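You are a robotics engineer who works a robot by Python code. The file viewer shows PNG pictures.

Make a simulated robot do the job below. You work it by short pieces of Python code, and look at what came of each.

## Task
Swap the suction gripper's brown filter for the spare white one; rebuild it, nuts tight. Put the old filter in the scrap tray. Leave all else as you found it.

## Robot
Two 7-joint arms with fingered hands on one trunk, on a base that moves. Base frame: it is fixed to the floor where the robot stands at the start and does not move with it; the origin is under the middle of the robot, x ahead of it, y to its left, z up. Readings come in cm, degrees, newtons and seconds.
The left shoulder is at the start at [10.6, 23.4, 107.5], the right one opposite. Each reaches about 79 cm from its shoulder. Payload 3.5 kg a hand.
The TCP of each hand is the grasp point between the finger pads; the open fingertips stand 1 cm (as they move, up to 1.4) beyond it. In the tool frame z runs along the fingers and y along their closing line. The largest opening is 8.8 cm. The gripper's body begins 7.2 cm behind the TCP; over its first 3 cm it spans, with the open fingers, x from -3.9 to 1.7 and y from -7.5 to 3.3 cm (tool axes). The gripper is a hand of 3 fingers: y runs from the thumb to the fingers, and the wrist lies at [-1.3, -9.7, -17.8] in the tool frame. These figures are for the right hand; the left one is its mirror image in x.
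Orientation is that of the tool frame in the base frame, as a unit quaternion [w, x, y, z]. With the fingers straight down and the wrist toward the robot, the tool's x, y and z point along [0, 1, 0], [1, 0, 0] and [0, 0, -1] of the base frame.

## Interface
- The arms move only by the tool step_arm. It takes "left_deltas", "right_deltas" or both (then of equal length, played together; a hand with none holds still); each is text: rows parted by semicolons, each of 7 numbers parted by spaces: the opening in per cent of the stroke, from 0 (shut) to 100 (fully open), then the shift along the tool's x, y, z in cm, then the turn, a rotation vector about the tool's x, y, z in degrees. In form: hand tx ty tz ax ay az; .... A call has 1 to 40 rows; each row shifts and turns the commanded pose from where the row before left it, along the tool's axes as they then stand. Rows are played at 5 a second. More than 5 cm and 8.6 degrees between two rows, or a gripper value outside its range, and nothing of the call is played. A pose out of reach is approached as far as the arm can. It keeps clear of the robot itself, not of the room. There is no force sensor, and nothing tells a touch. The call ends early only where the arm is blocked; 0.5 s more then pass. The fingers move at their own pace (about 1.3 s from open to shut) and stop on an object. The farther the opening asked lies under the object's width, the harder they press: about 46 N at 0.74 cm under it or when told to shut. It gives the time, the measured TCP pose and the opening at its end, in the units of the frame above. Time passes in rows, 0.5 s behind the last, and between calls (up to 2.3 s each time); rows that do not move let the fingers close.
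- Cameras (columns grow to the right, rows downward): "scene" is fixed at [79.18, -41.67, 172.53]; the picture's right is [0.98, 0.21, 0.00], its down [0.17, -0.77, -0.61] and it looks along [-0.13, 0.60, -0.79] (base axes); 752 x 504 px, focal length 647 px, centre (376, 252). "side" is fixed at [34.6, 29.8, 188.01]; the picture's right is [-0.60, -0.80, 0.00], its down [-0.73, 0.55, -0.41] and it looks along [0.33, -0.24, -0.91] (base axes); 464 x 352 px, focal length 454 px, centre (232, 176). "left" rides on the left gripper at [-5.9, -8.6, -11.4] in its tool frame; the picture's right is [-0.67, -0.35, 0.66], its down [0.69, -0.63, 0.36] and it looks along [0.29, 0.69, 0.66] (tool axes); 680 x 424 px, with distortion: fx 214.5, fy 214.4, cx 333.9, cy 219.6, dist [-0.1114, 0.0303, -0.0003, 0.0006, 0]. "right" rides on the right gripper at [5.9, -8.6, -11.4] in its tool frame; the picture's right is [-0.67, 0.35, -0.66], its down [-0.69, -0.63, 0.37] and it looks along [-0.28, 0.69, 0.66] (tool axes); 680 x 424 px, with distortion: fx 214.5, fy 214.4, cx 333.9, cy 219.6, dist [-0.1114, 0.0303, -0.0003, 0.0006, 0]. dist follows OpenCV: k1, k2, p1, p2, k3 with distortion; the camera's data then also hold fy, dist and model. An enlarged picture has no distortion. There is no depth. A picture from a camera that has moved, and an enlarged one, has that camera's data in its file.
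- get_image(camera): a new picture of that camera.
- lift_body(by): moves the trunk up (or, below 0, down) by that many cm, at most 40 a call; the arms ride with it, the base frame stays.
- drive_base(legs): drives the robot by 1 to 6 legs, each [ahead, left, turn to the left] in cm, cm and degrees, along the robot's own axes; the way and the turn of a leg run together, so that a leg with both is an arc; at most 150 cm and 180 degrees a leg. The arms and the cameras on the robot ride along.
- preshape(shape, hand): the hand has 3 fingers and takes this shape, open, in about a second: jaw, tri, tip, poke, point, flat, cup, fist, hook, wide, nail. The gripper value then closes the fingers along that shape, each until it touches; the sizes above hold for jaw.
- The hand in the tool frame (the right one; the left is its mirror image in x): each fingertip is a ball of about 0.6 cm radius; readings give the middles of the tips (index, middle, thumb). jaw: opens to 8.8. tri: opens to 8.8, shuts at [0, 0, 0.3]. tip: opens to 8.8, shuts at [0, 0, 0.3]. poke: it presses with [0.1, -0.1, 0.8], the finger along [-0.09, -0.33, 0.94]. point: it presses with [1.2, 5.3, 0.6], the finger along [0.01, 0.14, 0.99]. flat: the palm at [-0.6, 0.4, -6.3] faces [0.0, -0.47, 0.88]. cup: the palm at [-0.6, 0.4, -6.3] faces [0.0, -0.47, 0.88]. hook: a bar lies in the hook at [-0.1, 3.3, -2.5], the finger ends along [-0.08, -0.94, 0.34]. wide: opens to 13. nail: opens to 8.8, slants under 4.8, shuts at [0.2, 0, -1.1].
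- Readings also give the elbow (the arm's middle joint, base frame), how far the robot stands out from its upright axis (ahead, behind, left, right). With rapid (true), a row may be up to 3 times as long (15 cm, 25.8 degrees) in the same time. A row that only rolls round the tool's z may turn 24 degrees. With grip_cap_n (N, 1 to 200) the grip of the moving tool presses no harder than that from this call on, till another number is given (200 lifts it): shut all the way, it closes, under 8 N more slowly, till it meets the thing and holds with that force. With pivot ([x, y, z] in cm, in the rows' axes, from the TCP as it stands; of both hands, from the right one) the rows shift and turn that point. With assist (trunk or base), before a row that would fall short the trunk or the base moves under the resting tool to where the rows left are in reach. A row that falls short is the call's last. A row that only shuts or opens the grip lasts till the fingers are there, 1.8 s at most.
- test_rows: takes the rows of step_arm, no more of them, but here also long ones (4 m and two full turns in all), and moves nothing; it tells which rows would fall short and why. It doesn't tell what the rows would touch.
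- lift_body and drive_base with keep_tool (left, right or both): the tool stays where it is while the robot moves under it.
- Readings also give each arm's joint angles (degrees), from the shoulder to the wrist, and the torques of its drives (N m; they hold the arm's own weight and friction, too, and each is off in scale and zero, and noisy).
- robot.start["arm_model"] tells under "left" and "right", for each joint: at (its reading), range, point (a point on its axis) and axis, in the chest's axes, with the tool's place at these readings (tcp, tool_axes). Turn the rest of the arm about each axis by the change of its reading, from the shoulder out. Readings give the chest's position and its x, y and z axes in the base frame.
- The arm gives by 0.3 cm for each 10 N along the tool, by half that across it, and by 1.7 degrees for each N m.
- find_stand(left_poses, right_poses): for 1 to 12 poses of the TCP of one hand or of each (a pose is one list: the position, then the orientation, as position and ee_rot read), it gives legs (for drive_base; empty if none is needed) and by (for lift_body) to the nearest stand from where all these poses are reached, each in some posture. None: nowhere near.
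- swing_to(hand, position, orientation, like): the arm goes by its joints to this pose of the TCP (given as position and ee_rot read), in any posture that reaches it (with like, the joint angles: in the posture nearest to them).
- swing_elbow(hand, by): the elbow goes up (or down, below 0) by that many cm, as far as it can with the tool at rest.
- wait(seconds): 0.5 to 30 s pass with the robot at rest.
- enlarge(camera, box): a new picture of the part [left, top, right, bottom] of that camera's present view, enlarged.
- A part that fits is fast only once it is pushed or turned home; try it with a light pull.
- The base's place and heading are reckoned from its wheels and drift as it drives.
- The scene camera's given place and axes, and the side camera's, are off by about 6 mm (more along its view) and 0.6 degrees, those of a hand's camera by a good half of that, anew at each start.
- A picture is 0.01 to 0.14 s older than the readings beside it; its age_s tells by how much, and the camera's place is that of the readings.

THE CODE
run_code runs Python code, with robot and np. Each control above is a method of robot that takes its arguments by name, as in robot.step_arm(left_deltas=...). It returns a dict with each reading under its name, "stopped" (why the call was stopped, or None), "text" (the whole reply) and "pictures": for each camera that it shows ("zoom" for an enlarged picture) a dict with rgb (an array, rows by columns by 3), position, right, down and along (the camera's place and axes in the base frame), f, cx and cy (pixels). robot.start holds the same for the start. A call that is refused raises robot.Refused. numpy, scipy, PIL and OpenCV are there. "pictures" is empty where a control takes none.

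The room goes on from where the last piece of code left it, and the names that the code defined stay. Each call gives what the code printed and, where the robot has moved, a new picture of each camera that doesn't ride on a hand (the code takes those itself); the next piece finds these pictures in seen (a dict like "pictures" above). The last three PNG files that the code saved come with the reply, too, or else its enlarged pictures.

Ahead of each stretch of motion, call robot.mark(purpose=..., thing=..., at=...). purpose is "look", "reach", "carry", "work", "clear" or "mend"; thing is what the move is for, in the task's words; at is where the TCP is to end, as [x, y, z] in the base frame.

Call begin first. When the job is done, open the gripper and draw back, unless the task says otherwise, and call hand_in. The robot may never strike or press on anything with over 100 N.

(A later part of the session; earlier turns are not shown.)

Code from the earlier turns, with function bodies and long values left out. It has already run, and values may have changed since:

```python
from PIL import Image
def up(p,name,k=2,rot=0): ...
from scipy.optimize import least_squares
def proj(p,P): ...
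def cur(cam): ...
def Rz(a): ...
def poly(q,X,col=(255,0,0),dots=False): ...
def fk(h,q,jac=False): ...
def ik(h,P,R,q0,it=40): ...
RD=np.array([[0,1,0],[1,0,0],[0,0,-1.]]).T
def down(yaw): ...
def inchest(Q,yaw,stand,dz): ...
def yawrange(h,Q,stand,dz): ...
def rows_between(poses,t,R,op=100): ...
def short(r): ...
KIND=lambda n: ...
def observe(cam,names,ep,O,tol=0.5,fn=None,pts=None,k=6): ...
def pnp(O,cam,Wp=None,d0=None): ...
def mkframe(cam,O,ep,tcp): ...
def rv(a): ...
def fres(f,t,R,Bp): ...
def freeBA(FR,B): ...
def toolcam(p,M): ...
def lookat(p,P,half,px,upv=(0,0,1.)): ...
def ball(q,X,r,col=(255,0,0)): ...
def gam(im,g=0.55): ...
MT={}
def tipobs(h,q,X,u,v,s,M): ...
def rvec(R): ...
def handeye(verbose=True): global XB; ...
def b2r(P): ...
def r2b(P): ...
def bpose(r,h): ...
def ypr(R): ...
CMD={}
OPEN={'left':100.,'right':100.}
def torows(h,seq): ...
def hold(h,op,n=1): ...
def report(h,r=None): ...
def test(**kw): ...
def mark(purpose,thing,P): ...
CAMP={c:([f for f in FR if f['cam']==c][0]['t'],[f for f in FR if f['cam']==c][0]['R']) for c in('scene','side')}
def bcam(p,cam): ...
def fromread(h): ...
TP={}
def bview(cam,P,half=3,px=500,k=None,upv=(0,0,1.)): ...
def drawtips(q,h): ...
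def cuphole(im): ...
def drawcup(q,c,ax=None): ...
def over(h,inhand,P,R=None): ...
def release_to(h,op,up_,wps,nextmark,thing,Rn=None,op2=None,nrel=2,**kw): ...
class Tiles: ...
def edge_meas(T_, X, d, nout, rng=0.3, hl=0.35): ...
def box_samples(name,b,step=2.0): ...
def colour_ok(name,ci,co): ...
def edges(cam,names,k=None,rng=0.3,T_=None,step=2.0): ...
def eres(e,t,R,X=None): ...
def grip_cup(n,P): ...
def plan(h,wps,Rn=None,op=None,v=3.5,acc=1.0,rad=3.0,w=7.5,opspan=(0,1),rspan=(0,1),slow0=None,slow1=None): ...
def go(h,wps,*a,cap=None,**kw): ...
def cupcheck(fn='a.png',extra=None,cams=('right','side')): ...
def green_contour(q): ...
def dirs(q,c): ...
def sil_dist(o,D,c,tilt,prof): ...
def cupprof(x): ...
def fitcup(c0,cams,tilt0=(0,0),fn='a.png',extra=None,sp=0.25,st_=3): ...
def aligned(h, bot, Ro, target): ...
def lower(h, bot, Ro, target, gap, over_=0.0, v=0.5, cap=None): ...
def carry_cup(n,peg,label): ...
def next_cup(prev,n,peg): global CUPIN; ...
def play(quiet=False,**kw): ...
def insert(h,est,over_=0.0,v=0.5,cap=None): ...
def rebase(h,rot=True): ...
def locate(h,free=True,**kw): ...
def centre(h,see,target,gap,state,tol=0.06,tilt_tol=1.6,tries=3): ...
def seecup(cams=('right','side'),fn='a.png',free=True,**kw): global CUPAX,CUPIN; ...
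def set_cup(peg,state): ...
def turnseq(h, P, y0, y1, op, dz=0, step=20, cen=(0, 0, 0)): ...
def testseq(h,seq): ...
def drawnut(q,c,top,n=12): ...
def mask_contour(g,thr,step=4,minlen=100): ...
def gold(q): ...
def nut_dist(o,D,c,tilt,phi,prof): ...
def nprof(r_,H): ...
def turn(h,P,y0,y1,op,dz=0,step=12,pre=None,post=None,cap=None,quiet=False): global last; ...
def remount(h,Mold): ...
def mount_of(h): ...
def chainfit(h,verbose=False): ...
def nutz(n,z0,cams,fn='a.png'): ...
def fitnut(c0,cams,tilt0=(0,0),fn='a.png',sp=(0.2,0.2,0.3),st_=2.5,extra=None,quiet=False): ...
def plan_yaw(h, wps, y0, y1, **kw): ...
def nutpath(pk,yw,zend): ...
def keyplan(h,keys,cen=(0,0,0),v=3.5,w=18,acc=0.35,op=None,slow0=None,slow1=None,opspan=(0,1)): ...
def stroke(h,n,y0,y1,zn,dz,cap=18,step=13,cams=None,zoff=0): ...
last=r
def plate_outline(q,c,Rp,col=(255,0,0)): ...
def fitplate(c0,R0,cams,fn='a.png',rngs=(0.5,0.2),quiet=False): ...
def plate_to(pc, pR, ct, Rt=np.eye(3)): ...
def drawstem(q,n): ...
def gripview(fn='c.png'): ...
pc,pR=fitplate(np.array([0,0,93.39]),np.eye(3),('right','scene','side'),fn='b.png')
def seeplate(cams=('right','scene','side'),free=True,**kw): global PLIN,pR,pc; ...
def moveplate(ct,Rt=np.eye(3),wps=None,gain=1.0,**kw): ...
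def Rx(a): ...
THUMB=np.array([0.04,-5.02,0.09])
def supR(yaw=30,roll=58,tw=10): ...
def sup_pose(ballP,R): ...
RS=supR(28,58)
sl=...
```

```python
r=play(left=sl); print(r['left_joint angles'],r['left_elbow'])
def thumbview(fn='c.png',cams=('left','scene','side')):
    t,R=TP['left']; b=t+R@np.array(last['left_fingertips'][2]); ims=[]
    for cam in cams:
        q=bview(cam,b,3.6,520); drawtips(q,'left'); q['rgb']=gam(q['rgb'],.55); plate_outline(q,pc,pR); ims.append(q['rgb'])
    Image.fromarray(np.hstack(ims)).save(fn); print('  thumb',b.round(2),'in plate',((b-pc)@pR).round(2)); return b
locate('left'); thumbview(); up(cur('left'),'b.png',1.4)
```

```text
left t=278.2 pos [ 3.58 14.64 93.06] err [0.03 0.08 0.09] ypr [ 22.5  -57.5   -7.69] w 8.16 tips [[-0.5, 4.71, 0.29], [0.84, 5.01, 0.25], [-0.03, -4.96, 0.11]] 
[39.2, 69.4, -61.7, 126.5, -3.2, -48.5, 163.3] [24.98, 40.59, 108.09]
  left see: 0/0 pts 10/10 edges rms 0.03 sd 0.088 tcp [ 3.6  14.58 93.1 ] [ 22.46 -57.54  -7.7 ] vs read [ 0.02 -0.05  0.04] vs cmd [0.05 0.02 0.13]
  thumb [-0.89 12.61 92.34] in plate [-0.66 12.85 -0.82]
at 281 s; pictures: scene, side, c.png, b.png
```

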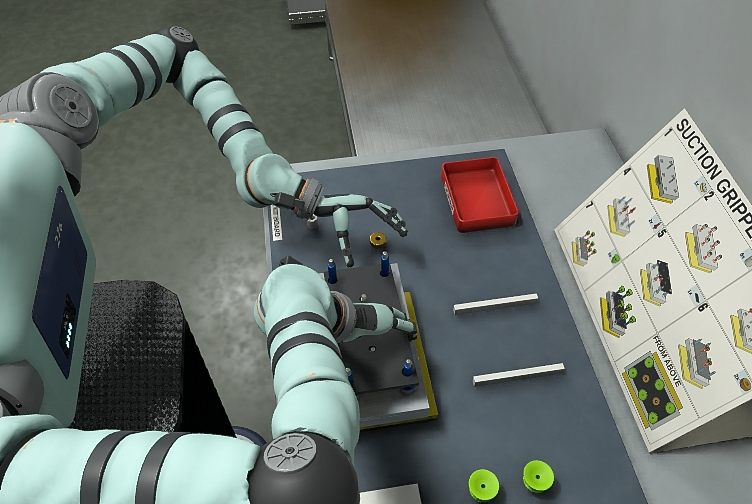

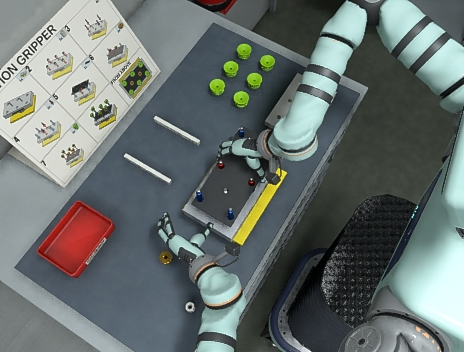

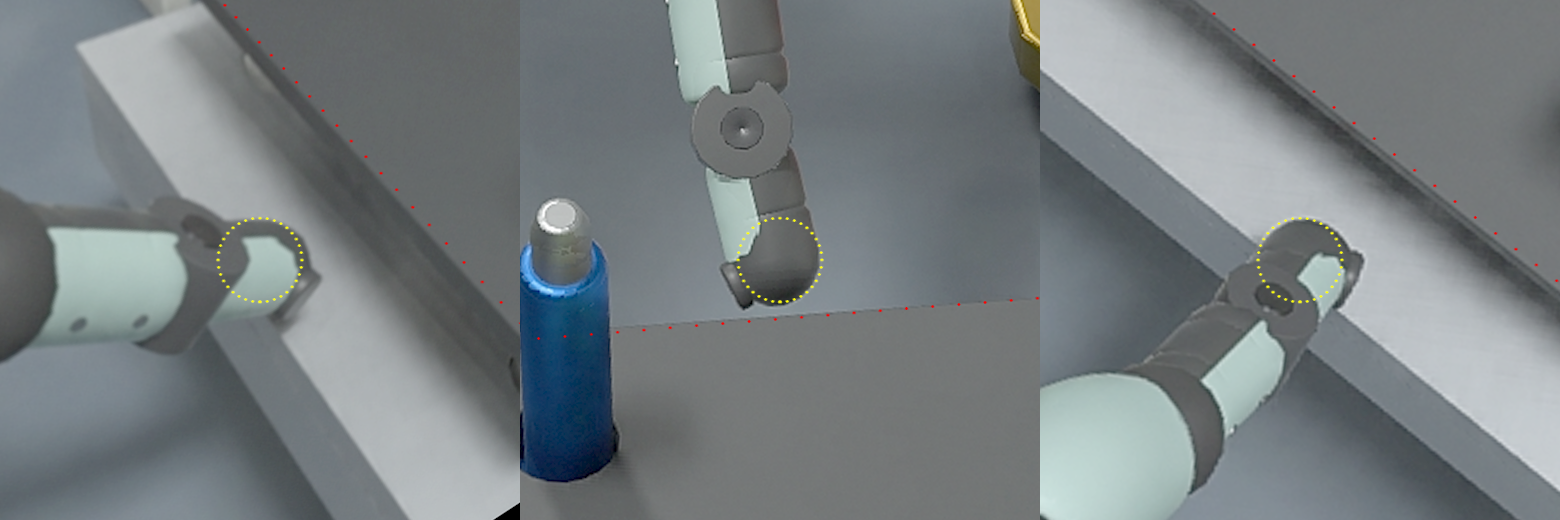

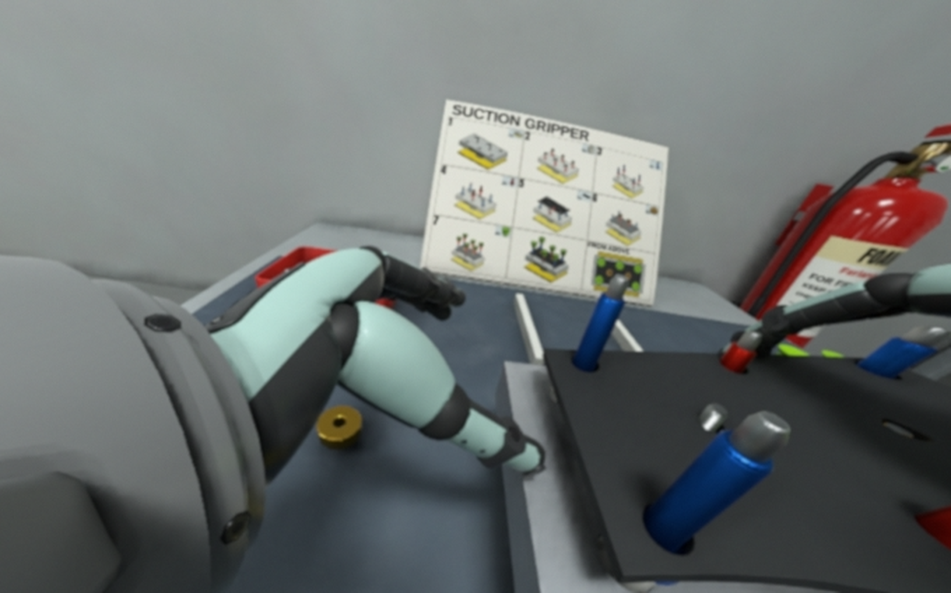

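```python
THUMB=np.array(last['left_fingertips'][2])
seeplate(cams=('right','left','scene','side'),free=False,fn='b.png')
rebase('left'); rebase('right')
b1=pc+pR@[-0.7,10.5,-1.5]; print(b1)
SUP=np.array([-0.8,10.5,-1.42])
sl=plan('left',[sup_pose([-0.9,11.8,91.9],RS),sup_pose(b1,RS)],RS,v=0.8,acc=0.5,rad=0.6)
r=play(left=sl); locate('left',free=False); thumbview()
```

```text
right see: 1/1 pts 12/12 edges rms 0.69 sd 0.027 tcp [ 0.02 -1.98 93.85] [0.36 9.92 0.55] vs read [0.02 0.04 0.01] vs cmd [ 0.02 -0.05  0.06]
  plate [-0.08  0.03 94.48] rot [-6.26  0.12  0.24] sd [0.01 0.01 0.01 0.07 0.1  0.04] 57/62 {('ri', 0): 9, ('ri', 1): 4, ('ri', 2): 3, ('ri', 3): 4, ('le', 0): 3, ('le', 1): 6, ('le', 3): 4, ('sc', 0): 1, ('sc', 1): 8, ('sc', 2): 1, ('sc', 3): 3, ('si', 0): 8, ('si', 1): 2, ('si', 2): 1}
  slip [-0.05  0.08 -0.02] [-0.3   0.18 -0.74] tips in plate [array([ 5.57, -1.47, -0.7 ]), array([ 5.32, -2.84, -1.27]), array([-5.71, -1.99, -0.62])] [11.99, 4.53, 4.62, -0.99]
[-0.825 10.3   91.847]
left t=282.0 pos [ 3.6  12.24 92.75] err [-0.06 -0.05  0.14] ypr [ 22.45 -57.54  -7.6 ] w 8.09 tips [[-0.47, 4.93, 0.2], [0.84, 5.01, 0.25], [-0.03, -4.96, 0.11]] 
  left see: 0/0 pts 10/10 edges rms 0.08 sd 0.090 tcp [ 3.61 12.23 92.73] [ 22.4  -57.52  -7.61] vs read [ 0.01 -0.01 -0.02] vs cmd [-0.05 -0.06  0.12]
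  thumb [-0.88 10.26 91.98] in plate [-0.76 10.45 -1.37]
at 286 s; pictures: scene, side, c.png
```

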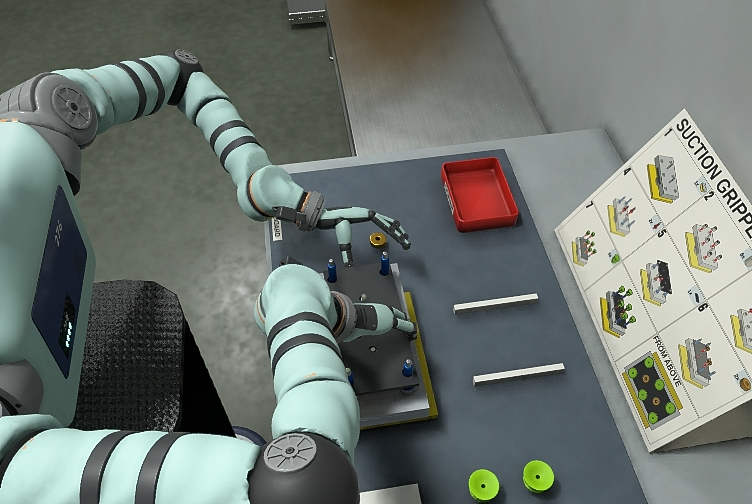

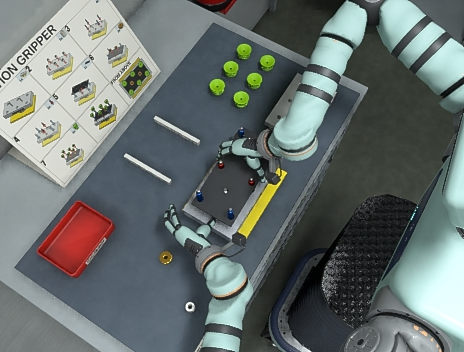

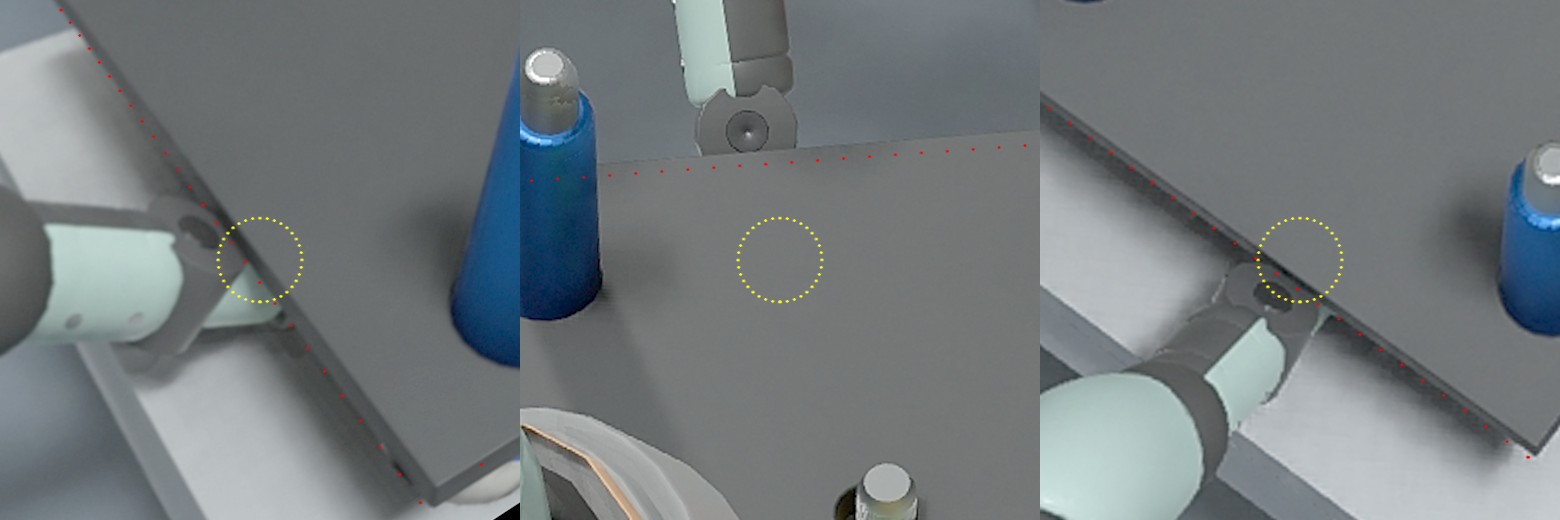

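```python
ALL=('right','left','scene','side')
def see2(fn='a.png',free=False):
    global SUP
    locate('left',free=False,quiet=True); seeplate(cams=ALL,free=free,fn=fn)
    t,R=TP['left']; b=t+R@np.array(last['left_fingertips'][2]); SUP=(b-pc)@pR; print('  thumb in plate',SUP.round(2),'tool',last['left_fingertips'][2])
see2()
# level: the right hand rolls back to 6 degrees about its grip line, the thumb rises
tR,RR=TP['right']; hinge=pc+pR@[0,-2.1,-0.2]
zc=hinge[2]+0.2+0.15; print('plate height when level',zc)
bl=np.array([0,0,zc])+[SUP[0],SUP[1]+0.05,SUP[2]+0.06]
tl,Rl=TP['left']; dl=bl-(tl+Rl@np.array(last['left_fingertips'][2]))
Rc=Rx(-3.5); Pr=np.array([0,-2.1,zc-0.2])+Rc@(tR-hinge); dr=Pr-tR; print(dl,dr)
n=5
sl=[(100,CMD['left'][0]+dl*(i/n),CMD['left'][1]) for i in range(1,n+1)]
sr=[(68,CMD['right'][0]+dr*(i/n),Rx(-3.5*i/n)@CMD['right'][1]) for i in range(1,n+1)]
play(left=sl,right=sr); see2()
```

```text
right see: 1/1 pts 10/11 edges rms 0.47 sd 0.028 tcp [ 0.11 -2.02 93.86] [ 0.31 10.07  0.59] vs read [0.11 0.03 0.02] vs cmd [ 0.1  -0.08  0.07]
  plate [-0.07 -0.04 94.54] rot [-4.6   0.19  0.69] sd [0.01 0.01 0.01 0.05 0.09 0.05] 50/62 {('ri', 0): 3, ('ri', 1): 0, ('ri', 2): 3, ('ri', 3): 5, ('le', 0): 4, ('le', 1): 7, ('le', 2): 1, ('le', 3): 2, ('sc', 0): 1, ('sc', 1): 7, ('sc', 2): 5, ('sc', 3): 2, ('si', 0): 8, ('si', 1): 1, ('si', 2): 1}
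  slip [-0.07 -0.03  0.04] [1.51 0.05 0.49] tips in plate [array([ 5.63, -1.5 , -0.7 ]), array([ 5.37, -2.89, -1.24]), array([-5.54, -1.96, -0.6 ])] [11.94, 4.68, 4.82, -1.4]
  thumb in plate [-0.69 10.48 -1.73] tool [-0.03, -4.96, 0.11]
plate height when level 94.85808959062219
[0.198 0.271 1.212] [0.041 0.008 0.143]
left t=287.9 pos [ 3.68 12.55 93.76] err [-0.17 -0.01 -0.06] ypr [ 22.38 -57.6   -7.68] w 7.78 tips [[-0.47, 4.93, 0.2], [0.84, 5.01, 0.25], [-0.14, -4.7, 0.03]] 
right t=287.9 pos [ 0.04 -1.92 94.02] err [-0.01  0.    0.09] ypr [0.66 6.51 0.66] w 9.91 tips [[0.48, 5.48, -0.06], [-0.93, 5.23, 0.07], [-0.02, -5.69, -0.21]] 
  right see: 1/2 pts 11/11 edges rms 0.66 sd 0.028 tcp [ 0.09 -1.99 93.97] [0.61 6.5  0.63] vs read [ 0.05 -0.06 -0.05] vs cmd [ 0.04 -0.06  0.04]
  plate [-0.03  0.04 94.8 ] rot [-0.48 -0.36  0.57] sd [0.01 0.02 0.01 0.09 0.13 0.06] 45/46 {('ri', 0): 9, ('ri', 1): 5, ('ri', 2): 4, ('ri', 3): 4, ('le', 0): 3, ('le', 1): 7, ('le', 3): 3, ('sc', 1): 2, ('sc', 2): 1, ('si', 0): 6, ('si', 1): 1}
  slip [0.07 0.01 0.27] [ 7.7  -0.53 -0.43] tips in plate [array([ 5.57, -1.55, -0.82]), array([ 5.32, -2.93, -1.12]), array([-5.59, -2.07, -0.54])] [12.55, 4.99, 4.55, -1.12]
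  thumb in plate [-0.33 10.64 -1.46] tool [-0.14, -4.7, 0.03]
at 334 s; pictures: scene, side
```

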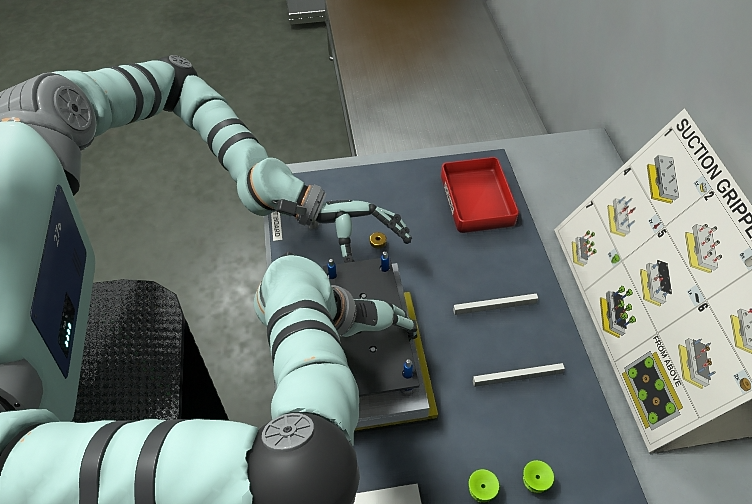

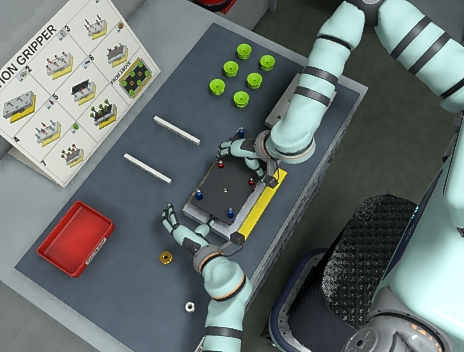

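```python
def both(wps,Rc=None,dl=(0,0,0),**kw):
    # both hands carry the plate: wps are shifts of the plate's middle from where it is; Rc turns it about its middle on the way; dl is an extra shift of the left hand
    Rc=np.eye(3) if Rc is None else Rc; c0=pc.copy(); keep=CMD['right']; CMD['right']=(c0,np.eye(3))
    seq=plan('right',[c0+np.array(w,float) for w in wps],Rc,**kw); CMD['right']=keep; out={'left':[],'right':[]}; n=len(seq)
    for i,(o,P,Q) in enumerate(seq):
        for h in out:
            t,R=CMD[h]; out[h].append((OPEN[h],P+Q@(t-c0)+(np.array(dl)*min(1,(i+1)/min(n,4)) if h=='left' else 0),Q@R))
    return out
def quick(cams=('right','side'),free=False,fn='a.png'):
    global SUP
    TP['left']=bpose(last,'left'); CAMP['left']=fromread('left'); seeplate(cams=cams,free=free,fn=fn)
    t,R=TP['left']; b=t+R@np.array(last['left_fingertips'][2]); SUP=(b-pc)@pR; print('  thumb in plate',SUP.round(2),'tool',last['left_fingertips'][2])
mark('carry','black plate',[21.7,-2.0,84.3])
s=both([[0.03,-0.04,0.4],[0.03,-0.04,2.6]],rv(np.radians([0.3,0.2,-0.55])),dl=(0,-0.08,0),v=0.5,acc=0.3,rspan=(0,0.25),rad=0.3,w=3)
print(len(s['left'])); play(**s); quick(fn='p1.png')
```

```text
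7
left t=336.6 pos [ 4.02 12.46 96.39] err [ 0.02  0.06 -0.09] ypr [ 22.38 -57.13  -7.86] w 7.51 tips [[-0.47, 4.93, 0.2], [0.84, 5.01, 0.25], [-0.02, -4.58, 0.04]] 
right t=336.6 pos [ 0.15 -2.06 96.56] err [ 0.09 -0.1   0.04] ypr [0.09 6.6  0.76] w 9.83 tips [[0.48, 5.48, -0.06], [-0.86, 5.23, 0.2], [-0.04, -5.71, -0.13]] 
  right see: 3/3 pts 10/10 edges rms 0.67 sd 0.020 tcp [ 0.14 -2.03 96.57] [0.11 6.6  0.67] vs read [-0.01  0.04  0.  ] vs cmd [ 0.08 -0.07  0.05]
  plate [ 0.02  0.02 97.43] rot [ 0.19 -0.35 -0.03] sd [0.01 0.03 0.01 0.16 0.12 0.09] 36/36 {('ri', 0): 8, ('ri', 1): 7, ('ri', 2): 4, ('ri', 3): 4, ('si', 0): 7, ('si', 1): 3, ('si', 2): 1, ('si', 3): 2}
  slip [-0.02  0.02  0.03] [ 0.57 -0.03 -0.1 ] tips in plate [array([ 5.59, -1.56, -0.84]), array([ 5.34, -2.87, -1.24]), array([-5.59, -2.12, -0.63])] [12.1, 4.02, 4.71, -1.8]
  thumb in plate [-0.19 10.67 -1.76] tool [-0.02, -4.58, 0.04]
at 362 s; pictures: scene, side, p1.png
```

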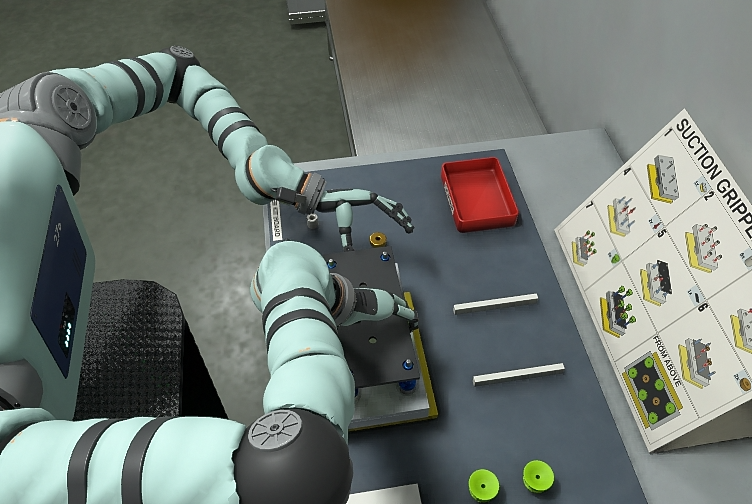

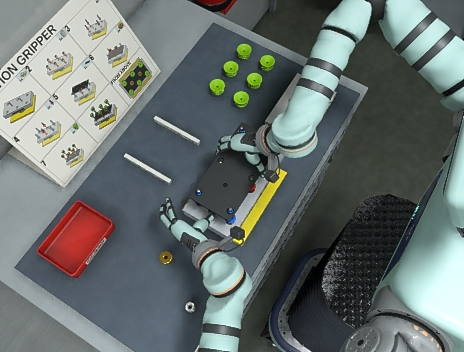

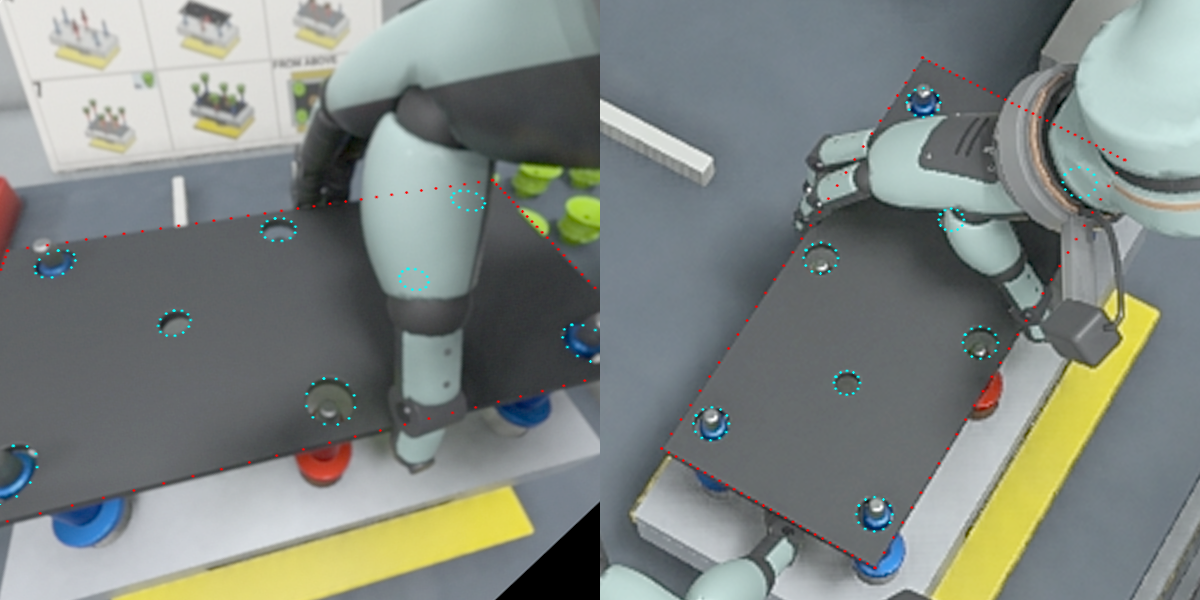

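```python
import inspect
mark('carry','black plate',CMD['right'][0]+[21.7,0,-12.1])
s=both([[0,0,3.8],[21.7,0,3.8],[21.7,0,-8.6]],dl=(0,-0.15,0),v=2.2,acc=0.3,rad=[1.6,6],slow0=(1.8,0.6))
print(len(s['left']),test(**s))
```

```text
24 ok
at 363 s; pictures: scene, side
```

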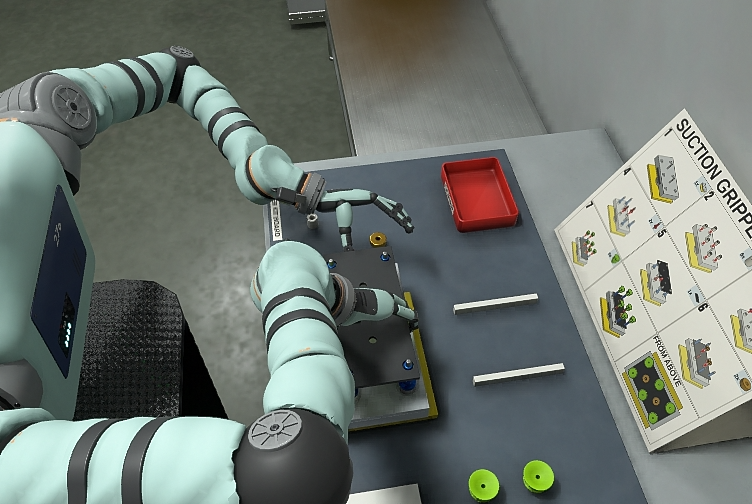

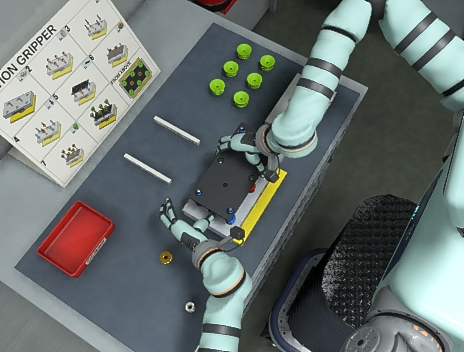

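```python
r=play(**s)
print(r['right_elbow'],r['left_elbow'],r2b(np.array(r['right_elbow'])),r2b(np.array(r['left_elbow'])))
quick()
thumbview()
```

```text
left t=370.9 pos [25.73 12.32 87.82] err [ 0.03  0.07 -0.06] ypr [ 22.15 -57.22  -7.76] w 7.61 tips [[-0.47, 4.93, 0.2], [0.84, 5.01, 0.25], [-0.02, -4.58, 0.04]] 
right t=370.9 pos [21.96 -1.99 87.94] err [ 0.21 -0.03  0.02] ypr [0.19 6.61 0.75] w 9.78 tips [[0.46, 5.36, -0.09], [-0.86, 5.23, 0.2], [-0.04, -5.71, -0.13]] 
[67.69, -20.34, 115.06] [40.13, 31.59, 102.67] [ -8.211 -23.089 115.264] [-15.16   35.295 102.904]
  right see: 1/1 pts 1/1 edges rms 0.03 sd 0.065 tcp [21.92 -1.88 87.95] [0.16 6.67 0.77] vs read [-0.05  0.11  0.01] vs cmd [0.16 0.08 0.03]
  plate [21.82  0.16 88.84] rot [-0.08 -0.41  0.28] sd [0.42 0.5  0.36 2.48 3.48 3.14] 9/9 {('ri', 1): 9}
  slip [0.02 0.   0.03] [-0.34 -0.17  0.27] tips in plate [array([ 5.44, -1.61, -0.87]), array([ 5.3 , -2.88, -1.31]), array([-5.63, -2.09, -0.66])] [16.21, 5.14, 3.79, -2.07]
  thumb in plate [-0.23 10.42 -1.69] tool [-0.02, -4.58, 0.04]
  thumb [21.55 10.58 87.13] in plate [-0.23 10.42 -1.69]
at 392 s; pictures: scene, side, a.png, c.png
```

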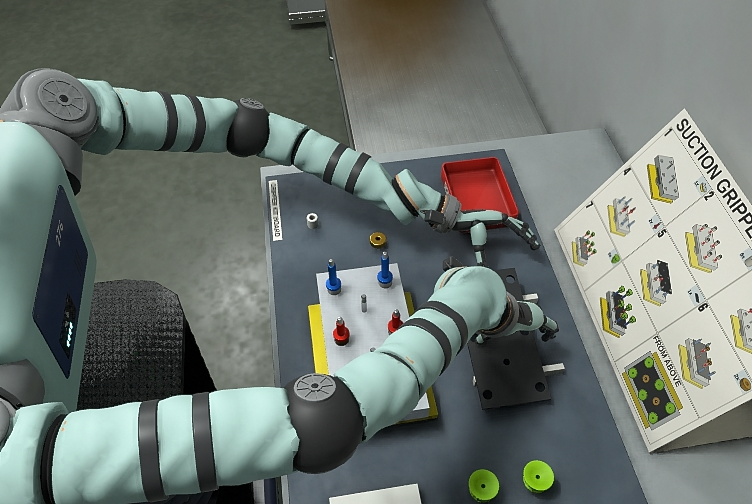

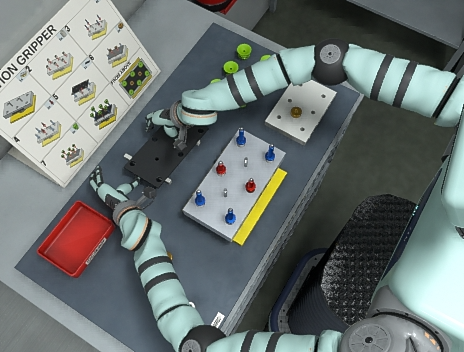

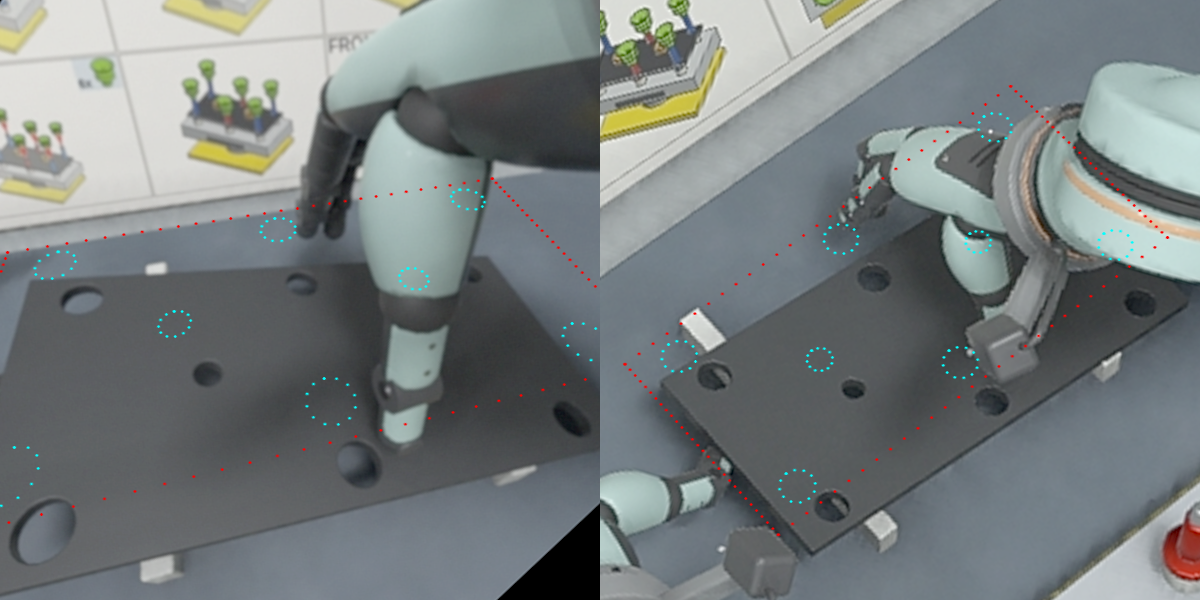

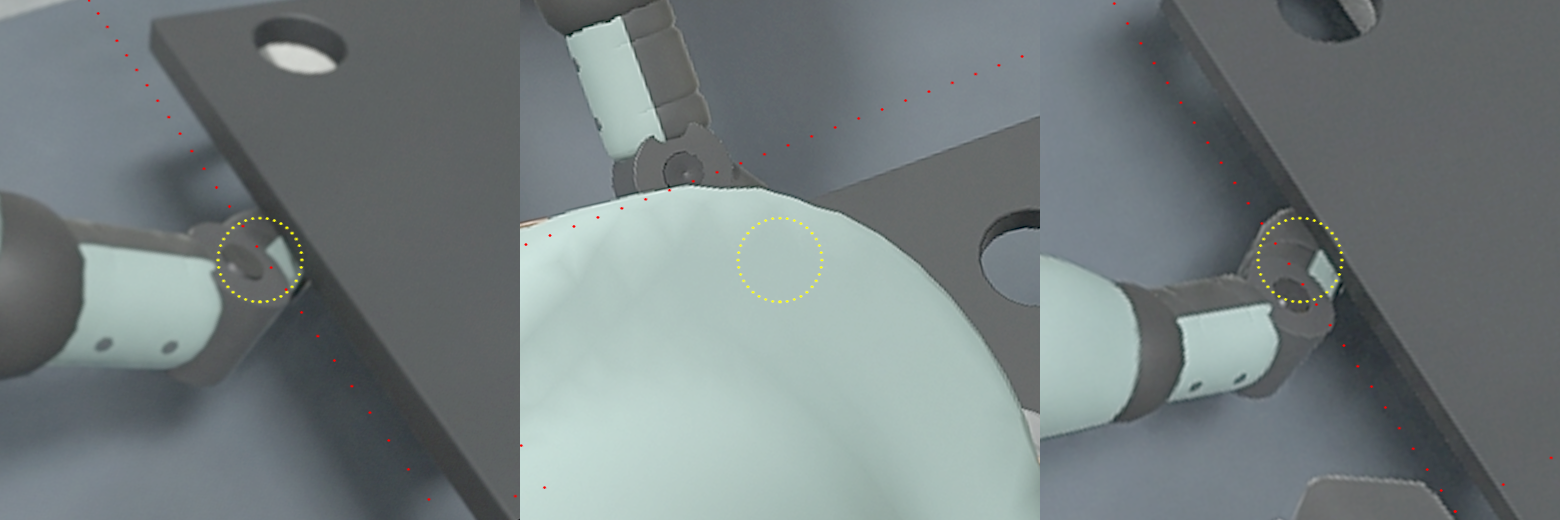

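```python
r=robot.get_image(camera='right'); print(r['text'])
ims=[]
for cam in('scene','side'):
    q=bview(cam,[21,0,86],15,700); q['rgb']=gam(q['rgb'],.7); ims.append(q['rgb'])
Image.fromarray(np.hstack(ims)).save('a.png')
ims=[]
for cam in('left','right'):
    q=bview(cam,[21,0,86],14,700); q['rgb']=gam(q['rgb'],.7); ims.append(q['rgb'])
Image.fromarray(np.hstack(ims)).save('b.png')
```

```text
taken
at 397 s; pictures: a.png, b.png
```

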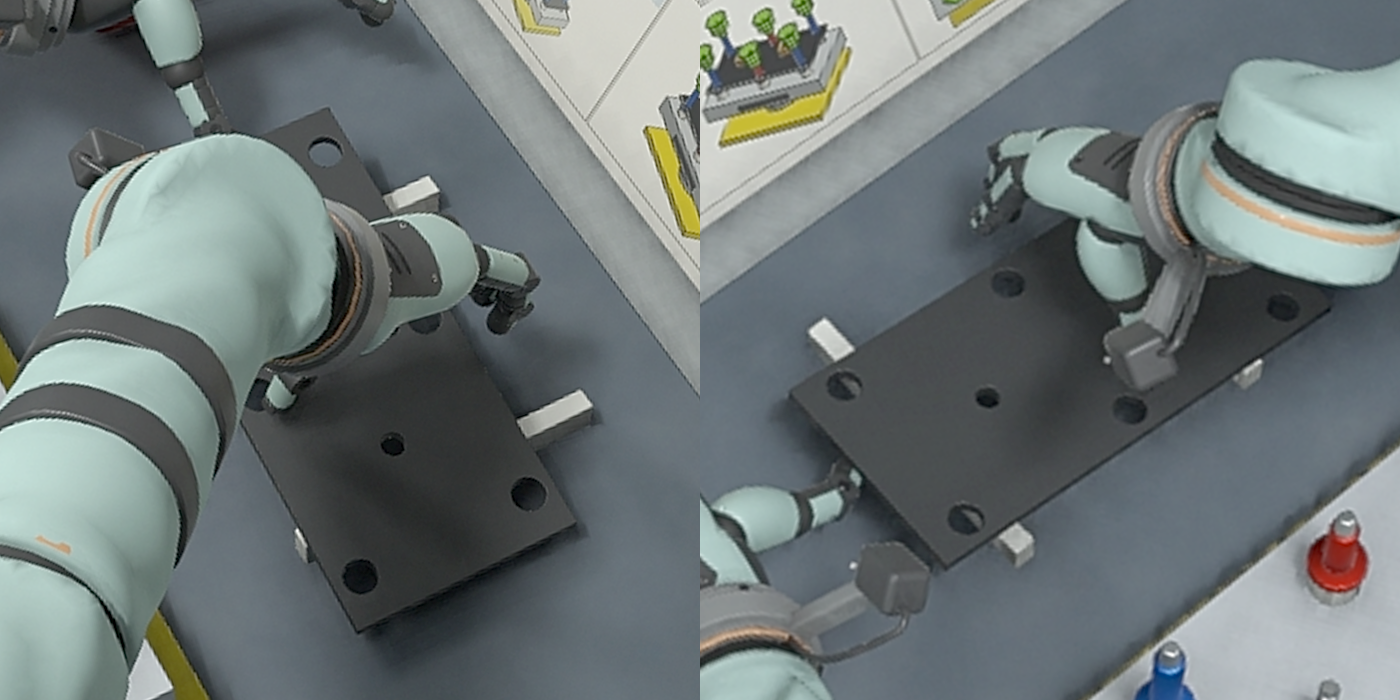

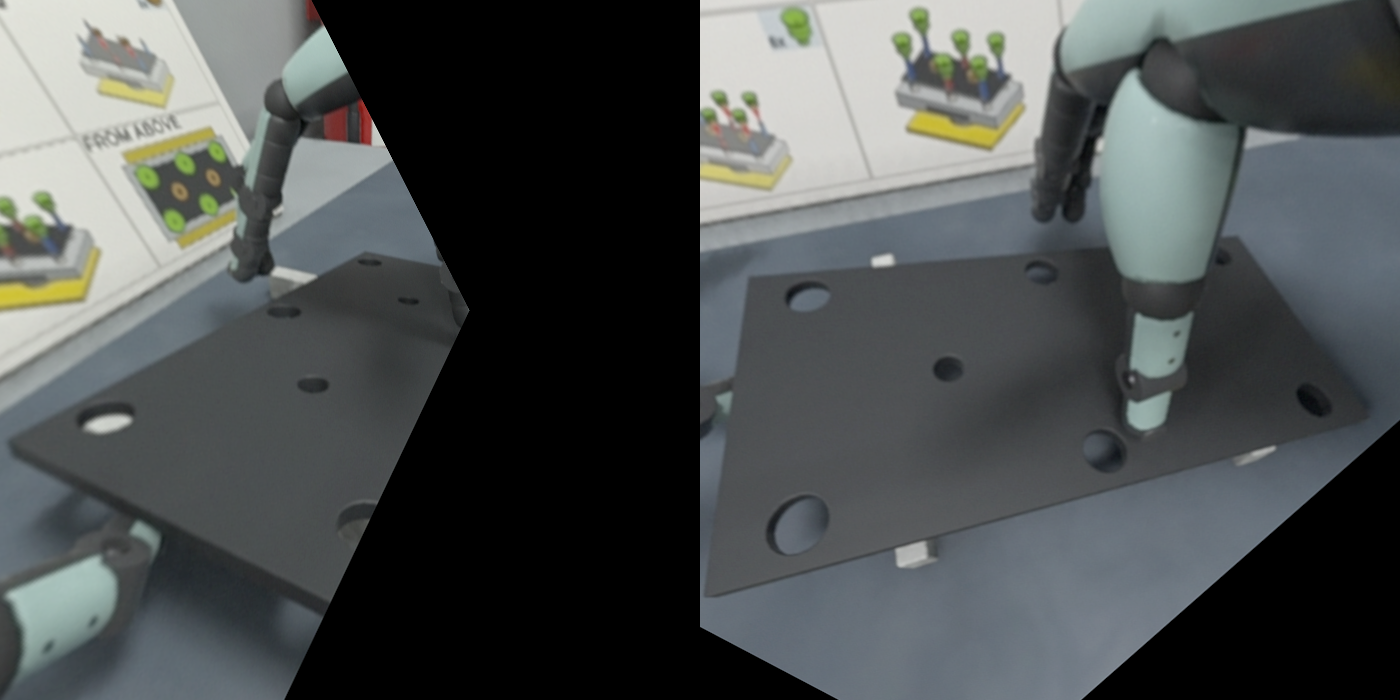

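```python
qa=bview('scene',[21,0,86],15,700); qb=bview('side',[21,0,86],15,700)
obs=[(qa,(4,9),(324,152)),(qa,(0,-4.5),(392,444)),(qa,(4,-9),(528,494)),(qa,(-4,-9),(360,576)),
     (qb,(4,9),(143,385)),(qb,(4,0),(308,282)),(qb,(0,4.5),(287,397)),(qb,(-4,9),(266,518)),(qb,(-4,0),(429,409)),(qb,(-4,-9),(582,307))]
def res(x):
    R=rv(np.radians(x[3:])); return np.concatenate([np.array(proj(q,x[:3]+R@[h[0],h[1],0]))-p for q,h,p in obs])
s_=least_squares(res,[21,0,86.5,8,0,0]); print(s_.x.round(2),np.abs(s_.fun).max())
pc,pR=fitplate(s_.x[:3],rv(np.radians(s_.x[3:])),('scene','side','left','right'),rngs=(0.4,0.2))
r=robot.wait(seconds=0.5); last=r; report('left'); report('right')
for h in('left','right'):
    t,R=bpose(r,h); print(h,[((t+R@np.array(T_)-pc)@pR).round(2) for T_ in r[h+'_fingertips']],[(t+R@np.array(T_)).round(2) for T_ in r[h+'_fingertips']])
for v_ in(-11,-7,-6.5,0,6.5,11): print(v_,[(pc+pR@[u_,v_,-0.4]).round(2) for u_ in(-5.2,5.2)])
```

```text
[20.36 -0.47 86.74  9.53  0.28 -0.49] 1.4948982226778185
  plate [20.41 -0.51 86.44] rot [ 9.19 -0.81 -0.54] sd [0.01 0.01 0.01 0.07 0.15 0.08] 61/83 {('sc', 0): 6, ('sc', 1): 3, ('sc', 3): 0, ('si', 0): 14, ('si', 1): 9, ('le', 1): 14, ('le', 2): 0, ('le', 3): 3, ('ri', 0): 5, ('ri', 1): 0, ('ri', 2): 0, ('ri', 3): 7}
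left t=423.6 pos [25.67 12.31 87.83] err [-0.03  0.06 -0.05] ypr [ 22.11 -57.16  -7.89] w 7.62 tips [[-0.47, 4.93, 0.2], [0.84, 5.01, 0.25], [-0.04, -4.6, 0.13]] 
right t=423.6 pos [21.86 -1.8  87.87] err [ 0.1   0.16 -0.05] ypr [-0.23  6.67  0.68] w 8.81 tips [[0.5, 5.01, 0.21], [-0.86, 5.05, 0.29], [0.04, -5.18, 0.06]] 
left [array([ 9.78, 14.53, -0.05]), array([ 9.73, 15.06, -1.25]), array([ 0.99, 10.96, -1.12])] [array([30.31, 13.74, 88.85]), array([30.29, 14.45, 87.74]), array([21.51, 10.48, 87.1 ])]
right [array([ 6.48, -0.53,  1.23]), array([ 6.52, -1.9 ,  1.21]), array([-3.7 , -1.01,  1.66])] [array([26.87, -1.3 , 87.66]), array([26.9 , -2.64, 87.42]), array([16.68, -1.73, 87.88])]
-11 [array([ 15.13, -11.25,  84.22]), array([ 25.53, -11.36,  84.36])]
-7 [array([15.16, -7.3 , 84.86]), array([25.56, -7.41, 85.  ])]
-6.5 [array([15.17, -6.81, 84.94]), array([25.56, -6.91, 85.08])]
0 [array([15.22, -0.39, 85.98]), array([25.62, -0.5 , 86.12])]
6.5 [array([15.27,  6.03, 87.02]), array([25.67,  5.92, 87.16])]
11 [array([15.31, 10.47, 87.74]), array([25.71, 10.36, 87.88])]
at 424 s; pictures: scene, side
```

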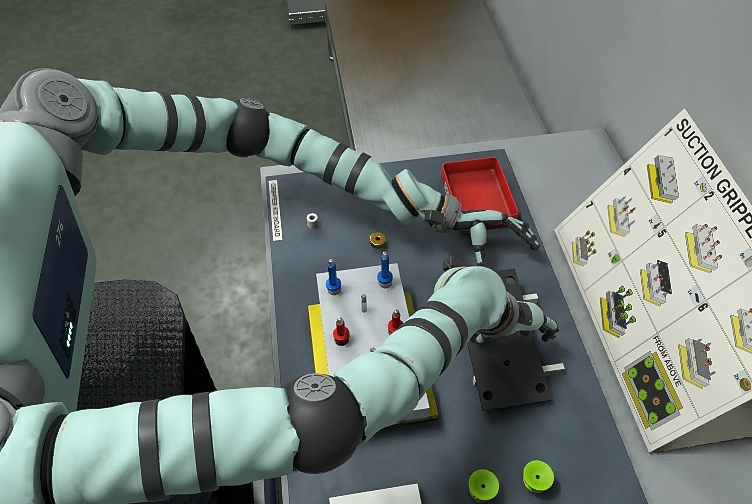

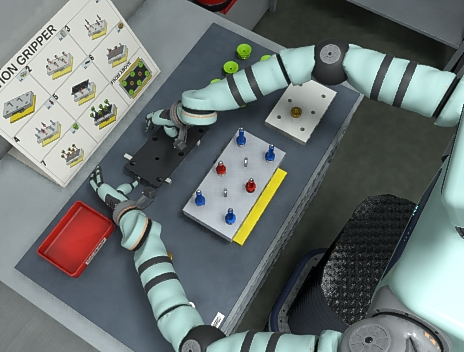

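```python
TP['left']=bpose(last,'left'); t,R=TP['left']
W=t+R@[1.3,-9.7,-17.8]; ax=R@[0,0.88,0.47]
qs=[bview(cam,W+5*ax-[0,0,2],10,700) for cam in('scene','side')]
e1=R[:,0]; e2=np.cross(ax,e1); tt=np.linspace(0,2*np.pi,49)
ims=[]
for q in qs:
    q2=dict(q); q2['rgb']=gam(q['rgb'],.7)
    for d in(0,5,7):
        poly(q2,W+d*ax+3.6*(np.outer(np.cos(tt),e1)+np.outer(np.sin(tt),e2)),(255,255,0) if d==5 else (0,255,255),dots=True)
    poly(q2,np.array([[18.6,22,86.7],[30.3,22,86.7],[30.3,37,86.7],[18.6,37,86.7],[18.6,22,86.7]]),(0,255,0))
    ims.append(q2['rgb'])
Image.fromarray(np.hstack(ims)).save('a.png'); print(W,ax,last['left_joint angles'])
```

```text
[ 9.701 22.748 94.806] [ 0.99  -0.025 -0.119] [55.1, 36.4, -54.6, 62.1, 15.7, -12.5, 117.3]
at 427 s; pictures: a.png
```

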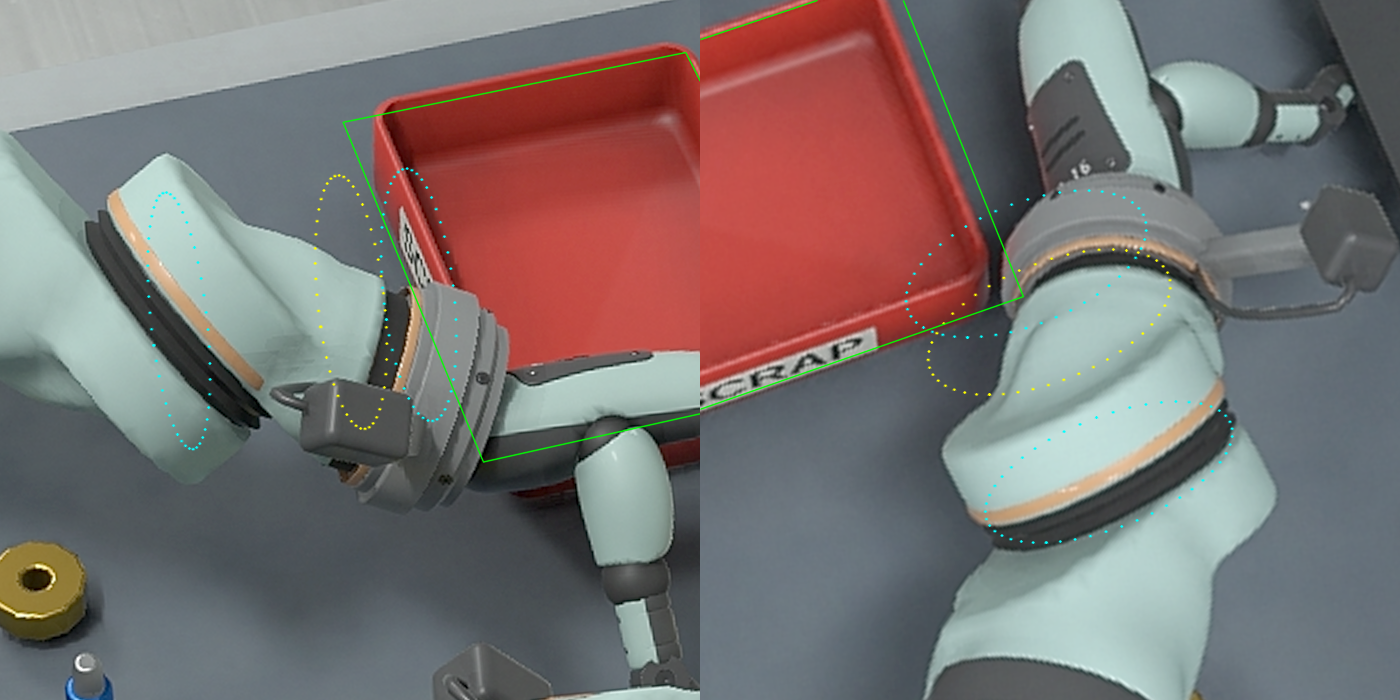

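```python
def tri2(*a):
    A=np.zeros((3,3)); b=np.zeros(3)
    for q,p in a:
        d=dirs(q,np.array([p],float))[0]; d=d/np.linalg.norm(d); M=np.eye(3)-np.outer(d,d); A+=M; b+=M@q['position']
    X=np.linalg.solve(A,b); return X,[np.round(np.array(proj(q,X))-p,1) for q,p in a]
F,e=tri2((qs[0],(420,398)),(qs[1],(412,268))); print(F,e,'tool',((F-t)@R).round(2))
def z_on(q,p,z):
    d=dirs(q,np.array([p],float))[0]; return q['position']+d*(z-q['position'][2])/d[2]
for p in[(283,262),(275,283),(240,160),(150,325)]: print(z_on(qs[1],p,86.7).round(2))
print(z_on(qs[0],(383,105),86.7).round(2),z_on(qs[0],(675,45),86.7).round(2))
```

```text
[16.109 20.102 92.535] [array([ 4.7, -2.7]), array([2.3, 4.8])] tool [  1.18  -5.16 -12.09]
[20.1  22.75 86.7 ]
[19.54 23.22 86.7 ]
[23.77 22.81 86.7 ]
[19.58 27.24 86.7 ]
[20.06 37.41 86.7 ] [30.08 37.44 86.7 ]
at 427 s; pictures: none, as the robot has not moved
```

```python
P=CMD['left'][0]+[0,0,-2.85]
mark('mend','black plate',P)
r=play(left=plan('left',[P],v=0.7,acc=0.3))
pc,pR=fitplate(np.array([20.4,-0.45,85.33]),Rz(-0.5),('scene','side'),rngs=(0.5,0.2))
TP['left']=bpose(last,'left'); CAMP['left']=fromread('left'); thumbview(cams=('left','side'))
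```

```text
left t=428.7 pos [25.83 12.25 85.01] err [ 0.13 -0.   -0.01] ypr [ 22.18 -57.32  -7.79] w 7.62 tips [[-0.47, 4.93, 0.2], [0.84, 5.01, 0.25], [-0.1, -4.58, 0.01]] 
  plate [20.34 -0.71 85.48] rot [-0.19 -0.69 -0.47] sd [0.05 0.2  0.15 1.09 0.44 0.38] 31/31 {('sc', 0): 6, ('sc', 1): 3, ('sc', 3): 1, ('si', 0): 14, ('si', 1): 7}
  thumb [21.65 10.48 84.41] in plate [ 1.2  11.21 -1.04]
at 439 s; pictures: scene, side, a.png, c.png
```

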